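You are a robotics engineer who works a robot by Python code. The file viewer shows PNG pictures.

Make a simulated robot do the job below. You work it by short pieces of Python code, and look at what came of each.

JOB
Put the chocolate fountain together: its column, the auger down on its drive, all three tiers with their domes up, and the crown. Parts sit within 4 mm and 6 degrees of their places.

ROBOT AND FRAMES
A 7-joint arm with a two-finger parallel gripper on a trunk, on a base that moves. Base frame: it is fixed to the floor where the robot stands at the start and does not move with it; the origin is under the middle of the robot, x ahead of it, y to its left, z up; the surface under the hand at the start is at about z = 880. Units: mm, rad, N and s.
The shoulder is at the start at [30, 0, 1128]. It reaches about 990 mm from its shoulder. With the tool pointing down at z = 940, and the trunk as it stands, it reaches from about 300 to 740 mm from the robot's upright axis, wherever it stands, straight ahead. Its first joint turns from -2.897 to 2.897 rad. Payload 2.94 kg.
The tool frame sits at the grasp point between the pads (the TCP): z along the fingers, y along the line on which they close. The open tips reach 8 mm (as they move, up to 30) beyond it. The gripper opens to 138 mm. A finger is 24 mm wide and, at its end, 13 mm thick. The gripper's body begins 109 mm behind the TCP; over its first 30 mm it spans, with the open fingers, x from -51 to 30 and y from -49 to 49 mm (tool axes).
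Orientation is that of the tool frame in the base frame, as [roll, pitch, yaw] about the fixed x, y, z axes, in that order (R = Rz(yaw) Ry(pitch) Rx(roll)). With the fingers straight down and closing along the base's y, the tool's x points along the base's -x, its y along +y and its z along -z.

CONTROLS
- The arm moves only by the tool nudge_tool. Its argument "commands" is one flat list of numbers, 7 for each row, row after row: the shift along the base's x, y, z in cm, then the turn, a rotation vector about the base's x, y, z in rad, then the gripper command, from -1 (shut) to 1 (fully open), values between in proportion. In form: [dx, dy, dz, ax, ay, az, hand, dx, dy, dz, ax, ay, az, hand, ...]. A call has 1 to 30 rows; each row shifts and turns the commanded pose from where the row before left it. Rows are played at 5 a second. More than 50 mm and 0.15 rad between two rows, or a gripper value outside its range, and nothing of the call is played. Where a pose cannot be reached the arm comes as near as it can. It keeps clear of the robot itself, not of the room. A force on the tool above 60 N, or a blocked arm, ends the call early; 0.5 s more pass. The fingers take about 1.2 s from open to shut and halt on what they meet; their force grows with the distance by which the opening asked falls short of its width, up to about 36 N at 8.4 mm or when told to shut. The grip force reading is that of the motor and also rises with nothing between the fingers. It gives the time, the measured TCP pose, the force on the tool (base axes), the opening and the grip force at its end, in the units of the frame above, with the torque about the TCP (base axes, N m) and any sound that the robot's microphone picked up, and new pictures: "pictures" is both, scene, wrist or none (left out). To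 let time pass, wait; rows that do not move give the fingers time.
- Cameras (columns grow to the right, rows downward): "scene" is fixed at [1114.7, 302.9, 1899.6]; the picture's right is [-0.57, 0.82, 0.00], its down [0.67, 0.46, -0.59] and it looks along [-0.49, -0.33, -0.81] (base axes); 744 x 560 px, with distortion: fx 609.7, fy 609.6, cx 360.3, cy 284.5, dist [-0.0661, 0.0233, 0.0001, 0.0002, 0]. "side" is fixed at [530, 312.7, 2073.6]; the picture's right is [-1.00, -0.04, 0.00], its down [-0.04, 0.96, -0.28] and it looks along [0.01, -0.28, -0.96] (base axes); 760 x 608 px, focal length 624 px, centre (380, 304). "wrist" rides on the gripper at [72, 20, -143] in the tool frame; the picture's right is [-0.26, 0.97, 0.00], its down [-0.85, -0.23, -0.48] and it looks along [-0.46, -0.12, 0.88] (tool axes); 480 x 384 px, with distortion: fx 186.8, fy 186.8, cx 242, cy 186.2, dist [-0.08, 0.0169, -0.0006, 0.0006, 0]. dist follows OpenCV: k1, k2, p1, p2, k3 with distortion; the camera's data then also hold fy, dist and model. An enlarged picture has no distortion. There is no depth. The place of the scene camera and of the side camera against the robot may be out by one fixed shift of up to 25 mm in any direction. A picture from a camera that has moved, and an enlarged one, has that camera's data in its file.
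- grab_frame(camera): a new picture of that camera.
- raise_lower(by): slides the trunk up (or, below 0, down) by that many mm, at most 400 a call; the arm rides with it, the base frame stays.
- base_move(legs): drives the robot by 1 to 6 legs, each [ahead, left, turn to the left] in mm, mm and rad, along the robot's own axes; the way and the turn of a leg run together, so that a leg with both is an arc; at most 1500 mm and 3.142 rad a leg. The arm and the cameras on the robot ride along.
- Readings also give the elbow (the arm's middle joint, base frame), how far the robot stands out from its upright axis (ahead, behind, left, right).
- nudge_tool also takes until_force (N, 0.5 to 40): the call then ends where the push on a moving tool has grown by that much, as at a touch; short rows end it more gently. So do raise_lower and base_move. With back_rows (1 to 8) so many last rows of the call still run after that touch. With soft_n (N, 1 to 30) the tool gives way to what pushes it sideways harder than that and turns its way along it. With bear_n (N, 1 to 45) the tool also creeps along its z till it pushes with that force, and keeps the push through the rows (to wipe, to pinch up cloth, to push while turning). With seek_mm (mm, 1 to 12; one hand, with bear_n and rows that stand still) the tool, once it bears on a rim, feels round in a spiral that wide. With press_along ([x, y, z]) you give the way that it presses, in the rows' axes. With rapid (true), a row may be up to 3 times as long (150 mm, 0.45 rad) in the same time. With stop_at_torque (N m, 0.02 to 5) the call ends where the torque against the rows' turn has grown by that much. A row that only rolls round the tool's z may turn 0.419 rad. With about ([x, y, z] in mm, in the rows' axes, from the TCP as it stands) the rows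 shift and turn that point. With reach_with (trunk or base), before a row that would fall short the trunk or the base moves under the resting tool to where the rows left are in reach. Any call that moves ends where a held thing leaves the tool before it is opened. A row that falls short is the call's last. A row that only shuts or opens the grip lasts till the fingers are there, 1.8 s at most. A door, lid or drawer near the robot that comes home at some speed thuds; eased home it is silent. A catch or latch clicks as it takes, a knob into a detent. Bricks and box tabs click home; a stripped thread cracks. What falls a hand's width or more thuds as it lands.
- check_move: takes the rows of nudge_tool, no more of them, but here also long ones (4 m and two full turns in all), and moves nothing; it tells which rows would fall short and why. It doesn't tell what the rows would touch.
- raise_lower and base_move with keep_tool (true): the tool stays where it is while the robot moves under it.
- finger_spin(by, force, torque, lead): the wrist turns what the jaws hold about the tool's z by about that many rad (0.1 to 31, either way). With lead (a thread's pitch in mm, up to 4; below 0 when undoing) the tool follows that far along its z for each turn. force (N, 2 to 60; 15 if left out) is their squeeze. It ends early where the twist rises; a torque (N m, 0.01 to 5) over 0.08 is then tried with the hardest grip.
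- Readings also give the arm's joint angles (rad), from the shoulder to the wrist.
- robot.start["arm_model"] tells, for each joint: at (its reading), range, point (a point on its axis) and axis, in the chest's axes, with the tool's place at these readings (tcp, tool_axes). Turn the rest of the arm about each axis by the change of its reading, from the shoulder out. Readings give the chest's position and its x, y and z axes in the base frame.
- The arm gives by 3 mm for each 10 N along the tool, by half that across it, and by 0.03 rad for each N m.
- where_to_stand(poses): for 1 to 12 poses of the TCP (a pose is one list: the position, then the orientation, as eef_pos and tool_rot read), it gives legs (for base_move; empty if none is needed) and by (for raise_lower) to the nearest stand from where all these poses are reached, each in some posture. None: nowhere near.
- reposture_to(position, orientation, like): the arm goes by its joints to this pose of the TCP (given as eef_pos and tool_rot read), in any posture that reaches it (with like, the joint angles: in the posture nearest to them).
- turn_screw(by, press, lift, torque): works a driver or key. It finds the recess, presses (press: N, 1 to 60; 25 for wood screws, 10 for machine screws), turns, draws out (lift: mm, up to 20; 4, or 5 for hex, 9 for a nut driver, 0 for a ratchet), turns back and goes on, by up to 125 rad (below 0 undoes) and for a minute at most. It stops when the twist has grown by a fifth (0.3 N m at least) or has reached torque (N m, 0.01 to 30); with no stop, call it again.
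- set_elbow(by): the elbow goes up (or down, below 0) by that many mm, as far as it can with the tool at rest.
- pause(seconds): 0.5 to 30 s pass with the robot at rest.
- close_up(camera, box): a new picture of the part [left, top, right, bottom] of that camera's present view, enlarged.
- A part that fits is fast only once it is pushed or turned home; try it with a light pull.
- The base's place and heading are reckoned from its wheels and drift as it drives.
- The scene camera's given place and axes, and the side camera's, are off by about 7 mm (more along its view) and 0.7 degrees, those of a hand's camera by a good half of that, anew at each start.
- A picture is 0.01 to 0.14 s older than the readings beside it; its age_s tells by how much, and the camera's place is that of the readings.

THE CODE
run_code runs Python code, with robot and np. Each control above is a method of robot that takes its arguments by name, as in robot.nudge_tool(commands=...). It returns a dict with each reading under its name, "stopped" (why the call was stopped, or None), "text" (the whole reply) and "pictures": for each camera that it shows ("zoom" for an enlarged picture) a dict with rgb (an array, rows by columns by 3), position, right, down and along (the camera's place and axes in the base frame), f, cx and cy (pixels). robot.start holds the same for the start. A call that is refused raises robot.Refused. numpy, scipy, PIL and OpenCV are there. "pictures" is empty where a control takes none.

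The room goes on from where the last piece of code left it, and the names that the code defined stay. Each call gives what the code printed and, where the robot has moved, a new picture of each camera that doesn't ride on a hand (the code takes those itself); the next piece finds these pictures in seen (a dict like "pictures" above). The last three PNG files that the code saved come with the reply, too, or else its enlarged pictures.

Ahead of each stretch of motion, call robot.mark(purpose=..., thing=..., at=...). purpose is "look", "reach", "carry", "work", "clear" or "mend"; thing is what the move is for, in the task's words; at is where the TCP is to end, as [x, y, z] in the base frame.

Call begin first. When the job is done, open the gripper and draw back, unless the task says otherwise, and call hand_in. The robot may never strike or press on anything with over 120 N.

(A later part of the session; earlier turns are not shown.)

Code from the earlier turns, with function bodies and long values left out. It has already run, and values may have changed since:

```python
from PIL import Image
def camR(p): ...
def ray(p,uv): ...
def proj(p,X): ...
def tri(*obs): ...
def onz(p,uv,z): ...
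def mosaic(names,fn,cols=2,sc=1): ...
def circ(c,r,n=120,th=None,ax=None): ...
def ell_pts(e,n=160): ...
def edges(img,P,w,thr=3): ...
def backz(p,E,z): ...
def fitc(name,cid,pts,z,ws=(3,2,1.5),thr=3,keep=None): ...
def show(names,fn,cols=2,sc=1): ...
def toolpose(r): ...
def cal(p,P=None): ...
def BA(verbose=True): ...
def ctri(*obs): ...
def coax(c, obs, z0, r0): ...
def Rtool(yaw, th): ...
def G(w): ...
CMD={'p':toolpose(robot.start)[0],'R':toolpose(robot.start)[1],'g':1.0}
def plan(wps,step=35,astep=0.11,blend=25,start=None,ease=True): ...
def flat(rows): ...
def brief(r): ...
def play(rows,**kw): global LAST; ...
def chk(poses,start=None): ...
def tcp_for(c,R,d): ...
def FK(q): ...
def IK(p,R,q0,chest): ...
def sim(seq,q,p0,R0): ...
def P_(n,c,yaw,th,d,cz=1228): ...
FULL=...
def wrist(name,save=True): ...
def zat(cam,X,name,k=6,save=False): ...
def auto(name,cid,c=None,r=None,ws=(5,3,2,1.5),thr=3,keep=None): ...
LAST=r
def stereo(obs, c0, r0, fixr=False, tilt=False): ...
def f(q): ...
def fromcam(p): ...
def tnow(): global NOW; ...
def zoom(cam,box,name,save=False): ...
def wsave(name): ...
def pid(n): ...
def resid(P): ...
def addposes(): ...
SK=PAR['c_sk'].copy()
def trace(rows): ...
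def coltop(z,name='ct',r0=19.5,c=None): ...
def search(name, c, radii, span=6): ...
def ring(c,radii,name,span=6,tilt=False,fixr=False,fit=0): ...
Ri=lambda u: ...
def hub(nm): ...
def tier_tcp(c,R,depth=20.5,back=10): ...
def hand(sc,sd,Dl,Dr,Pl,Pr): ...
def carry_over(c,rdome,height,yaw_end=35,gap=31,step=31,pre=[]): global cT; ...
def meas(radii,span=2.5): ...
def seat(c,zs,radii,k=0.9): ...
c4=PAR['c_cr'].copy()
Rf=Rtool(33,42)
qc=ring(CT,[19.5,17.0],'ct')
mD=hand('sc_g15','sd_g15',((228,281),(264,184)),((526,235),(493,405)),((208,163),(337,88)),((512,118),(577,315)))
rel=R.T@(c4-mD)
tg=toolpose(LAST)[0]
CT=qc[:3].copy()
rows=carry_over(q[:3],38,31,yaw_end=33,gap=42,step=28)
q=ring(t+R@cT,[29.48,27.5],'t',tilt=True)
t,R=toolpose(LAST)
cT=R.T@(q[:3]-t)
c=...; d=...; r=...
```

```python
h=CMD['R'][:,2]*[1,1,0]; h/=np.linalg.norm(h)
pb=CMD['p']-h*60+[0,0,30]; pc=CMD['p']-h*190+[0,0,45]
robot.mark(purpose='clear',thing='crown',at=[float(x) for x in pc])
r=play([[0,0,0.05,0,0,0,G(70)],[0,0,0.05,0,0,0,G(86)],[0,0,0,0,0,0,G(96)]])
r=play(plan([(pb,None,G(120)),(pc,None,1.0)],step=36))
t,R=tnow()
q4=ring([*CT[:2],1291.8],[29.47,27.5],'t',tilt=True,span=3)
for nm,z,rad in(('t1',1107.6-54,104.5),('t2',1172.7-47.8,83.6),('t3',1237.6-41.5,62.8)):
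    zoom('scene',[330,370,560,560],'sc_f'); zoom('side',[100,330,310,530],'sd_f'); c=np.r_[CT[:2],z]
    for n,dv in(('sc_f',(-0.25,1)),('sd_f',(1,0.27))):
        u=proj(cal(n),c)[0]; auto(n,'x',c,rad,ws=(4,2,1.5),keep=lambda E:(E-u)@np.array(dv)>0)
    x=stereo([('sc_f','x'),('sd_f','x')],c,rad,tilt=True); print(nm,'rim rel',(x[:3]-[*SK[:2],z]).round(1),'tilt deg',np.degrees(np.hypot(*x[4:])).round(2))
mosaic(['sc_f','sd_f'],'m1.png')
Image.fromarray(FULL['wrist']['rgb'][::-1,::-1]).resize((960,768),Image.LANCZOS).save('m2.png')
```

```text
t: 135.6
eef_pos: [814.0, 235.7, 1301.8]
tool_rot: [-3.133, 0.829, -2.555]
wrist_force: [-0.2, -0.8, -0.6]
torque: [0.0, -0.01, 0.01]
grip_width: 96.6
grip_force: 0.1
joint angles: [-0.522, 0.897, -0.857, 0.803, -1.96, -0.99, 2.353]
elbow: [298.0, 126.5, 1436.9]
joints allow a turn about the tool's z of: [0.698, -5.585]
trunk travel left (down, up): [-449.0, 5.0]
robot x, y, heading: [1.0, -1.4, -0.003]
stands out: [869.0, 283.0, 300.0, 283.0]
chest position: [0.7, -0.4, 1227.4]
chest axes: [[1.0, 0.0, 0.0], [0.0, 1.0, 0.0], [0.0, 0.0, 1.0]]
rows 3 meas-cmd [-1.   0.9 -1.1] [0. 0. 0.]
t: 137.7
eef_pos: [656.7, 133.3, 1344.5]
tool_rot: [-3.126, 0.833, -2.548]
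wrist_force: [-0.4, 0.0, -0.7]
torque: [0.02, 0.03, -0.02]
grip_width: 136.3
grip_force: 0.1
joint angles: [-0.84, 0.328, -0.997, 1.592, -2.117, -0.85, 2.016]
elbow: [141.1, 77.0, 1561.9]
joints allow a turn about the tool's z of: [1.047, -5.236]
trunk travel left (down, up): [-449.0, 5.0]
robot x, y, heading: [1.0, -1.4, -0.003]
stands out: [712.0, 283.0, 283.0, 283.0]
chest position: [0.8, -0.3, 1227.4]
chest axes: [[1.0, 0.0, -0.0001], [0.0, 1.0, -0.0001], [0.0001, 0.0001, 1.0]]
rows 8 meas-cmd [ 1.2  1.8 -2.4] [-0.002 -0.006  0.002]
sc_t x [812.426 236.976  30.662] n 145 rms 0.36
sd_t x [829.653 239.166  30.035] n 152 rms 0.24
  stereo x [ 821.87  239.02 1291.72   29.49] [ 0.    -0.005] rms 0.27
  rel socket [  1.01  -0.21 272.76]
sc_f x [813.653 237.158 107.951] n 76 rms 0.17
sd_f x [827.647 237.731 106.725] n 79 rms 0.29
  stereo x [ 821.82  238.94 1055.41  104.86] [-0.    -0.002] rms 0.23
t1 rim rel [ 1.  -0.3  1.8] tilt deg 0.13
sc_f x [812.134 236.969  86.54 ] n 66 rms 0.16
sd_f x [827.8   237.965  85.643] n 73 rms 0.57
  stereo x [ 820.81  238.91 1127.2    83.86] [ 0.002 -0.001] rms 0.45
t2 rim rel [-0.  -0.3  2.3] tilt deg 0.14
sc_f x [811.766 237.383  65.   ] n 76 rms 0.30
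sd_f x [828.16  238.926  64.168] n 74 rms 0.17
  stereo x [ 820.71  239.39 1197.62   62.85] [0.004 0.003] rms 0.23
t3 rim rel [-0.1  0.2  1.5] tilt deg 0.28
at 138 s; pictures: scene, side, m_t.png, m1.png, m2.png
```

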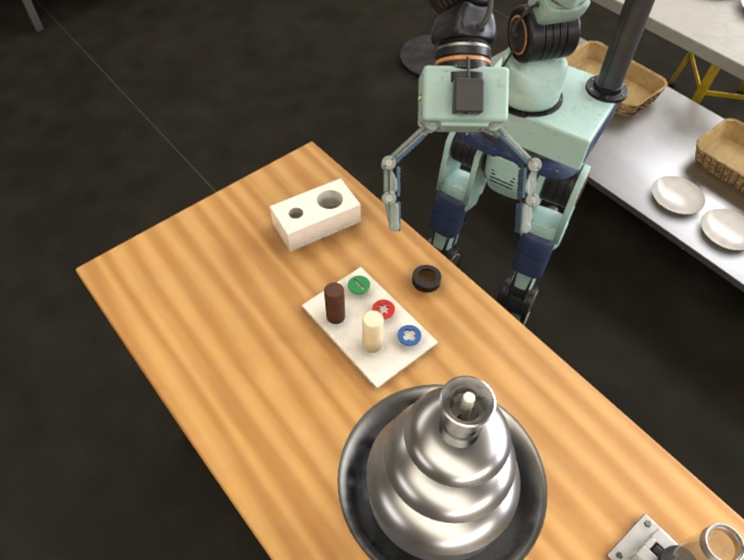

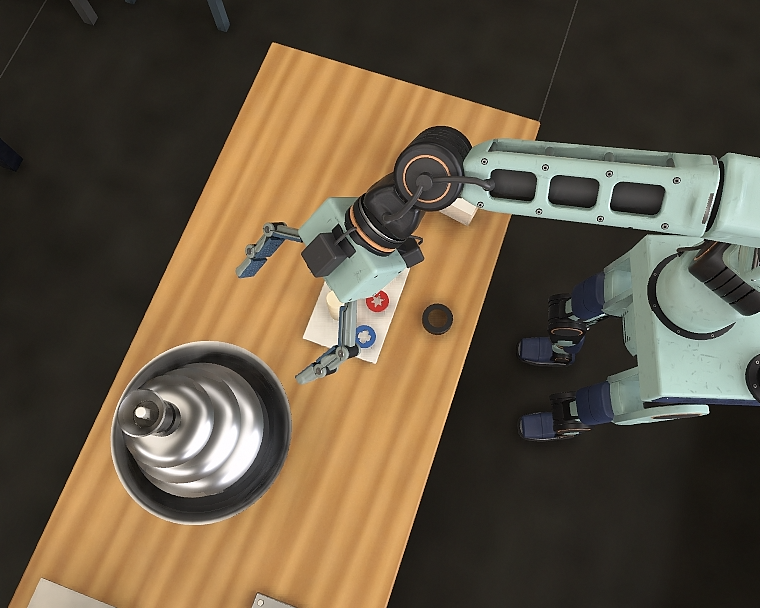

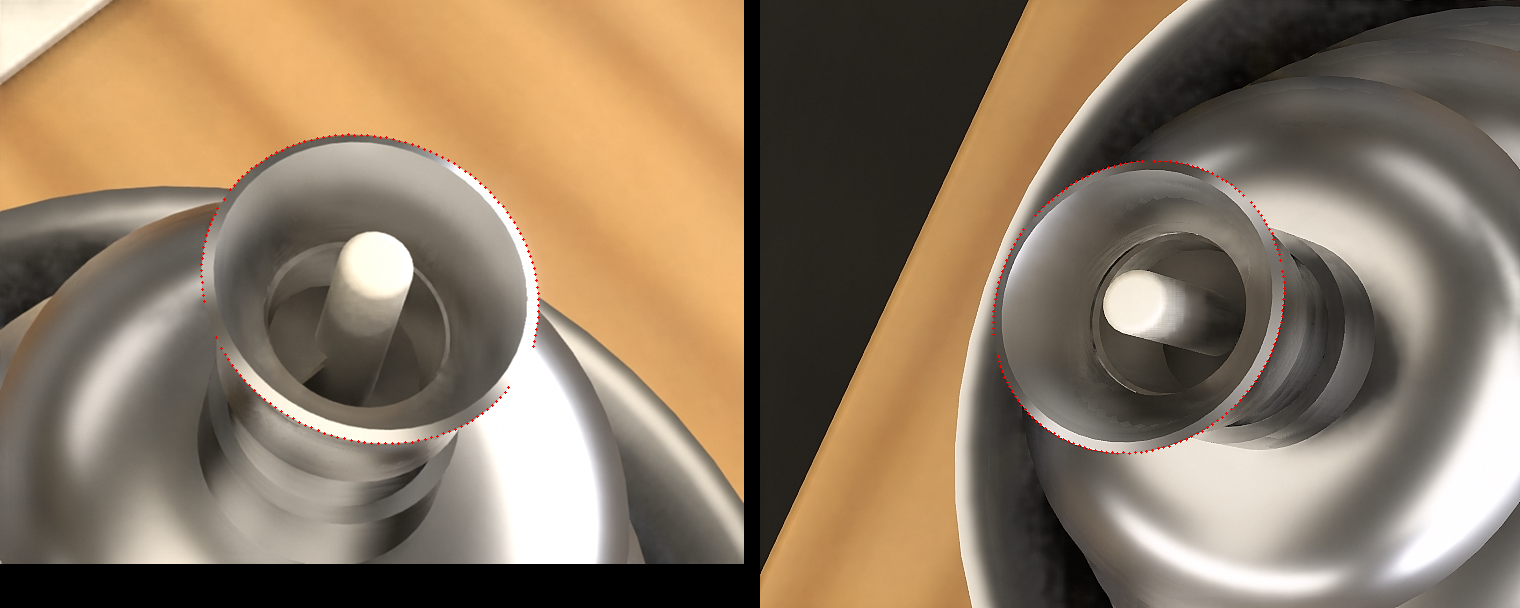

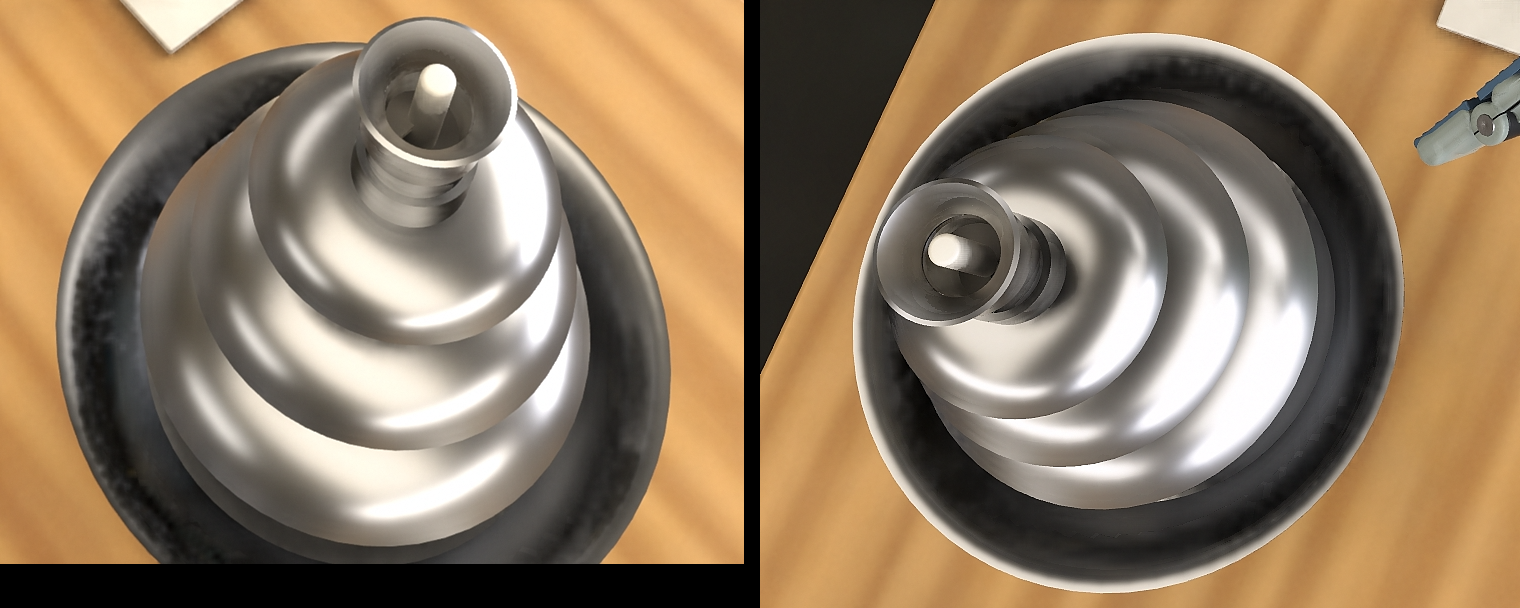

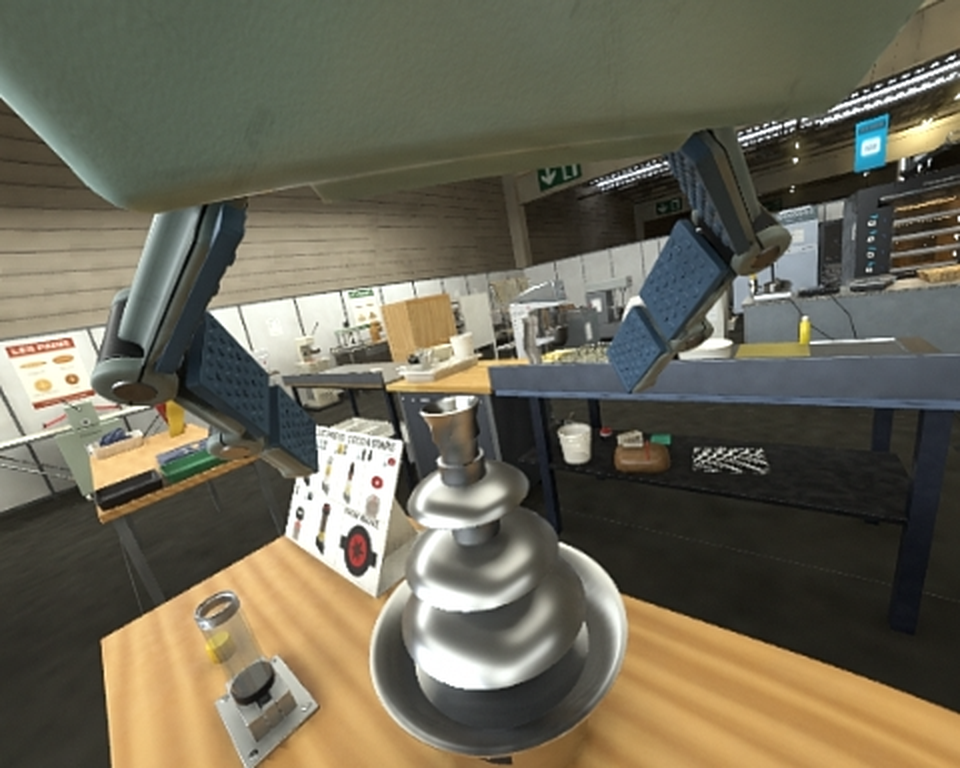

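```python
print('auger top',ctri(('sc_t',(376,263)),('sd_t',(375,302))),'socket',SK)
zoom('scene',[290,260,510,425],'sc_end')
a=robot.start['pictures']['scene']['rgb'][170:400,260:460]; b=seen['scene']['rgb'][170:400,260:460]
mosaic([a,b],'m1.png',2,3)
```

```text
auger top (array([ 820.4,  238.9, 1297.5]), [0.2, 0.2]) socket [ 820.852  239.227 1018.959]
at 138 s; pictures: m1.png
```

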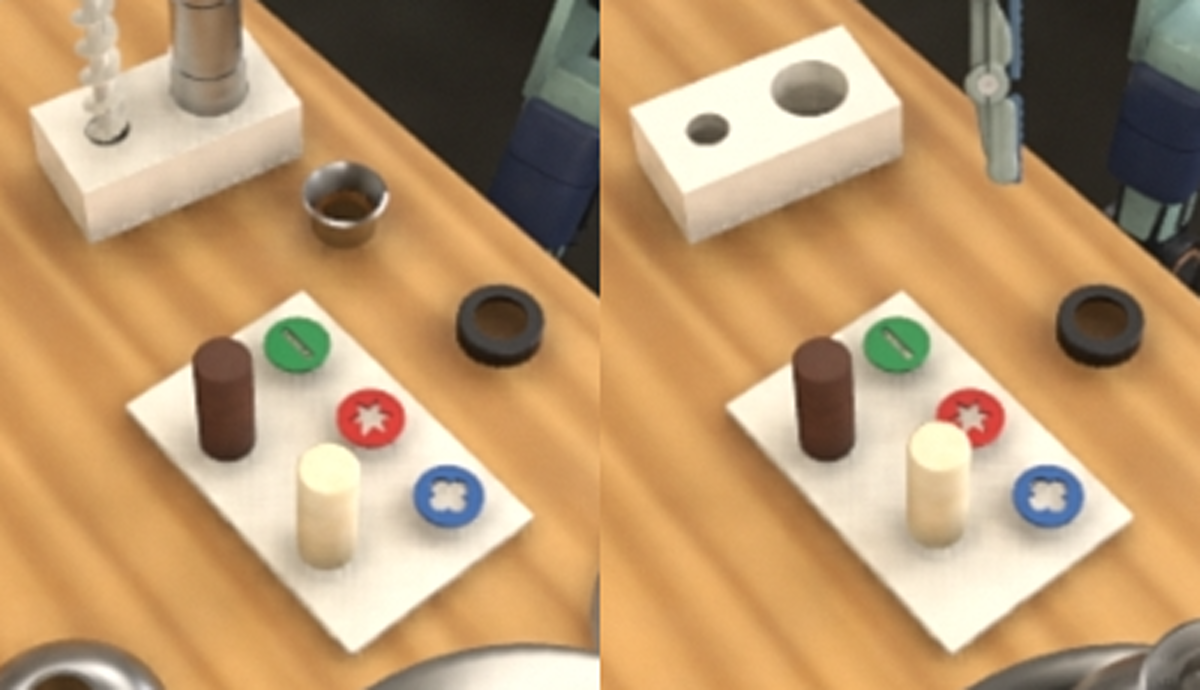

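Request:
hand_in()

```text
Handed in.
```

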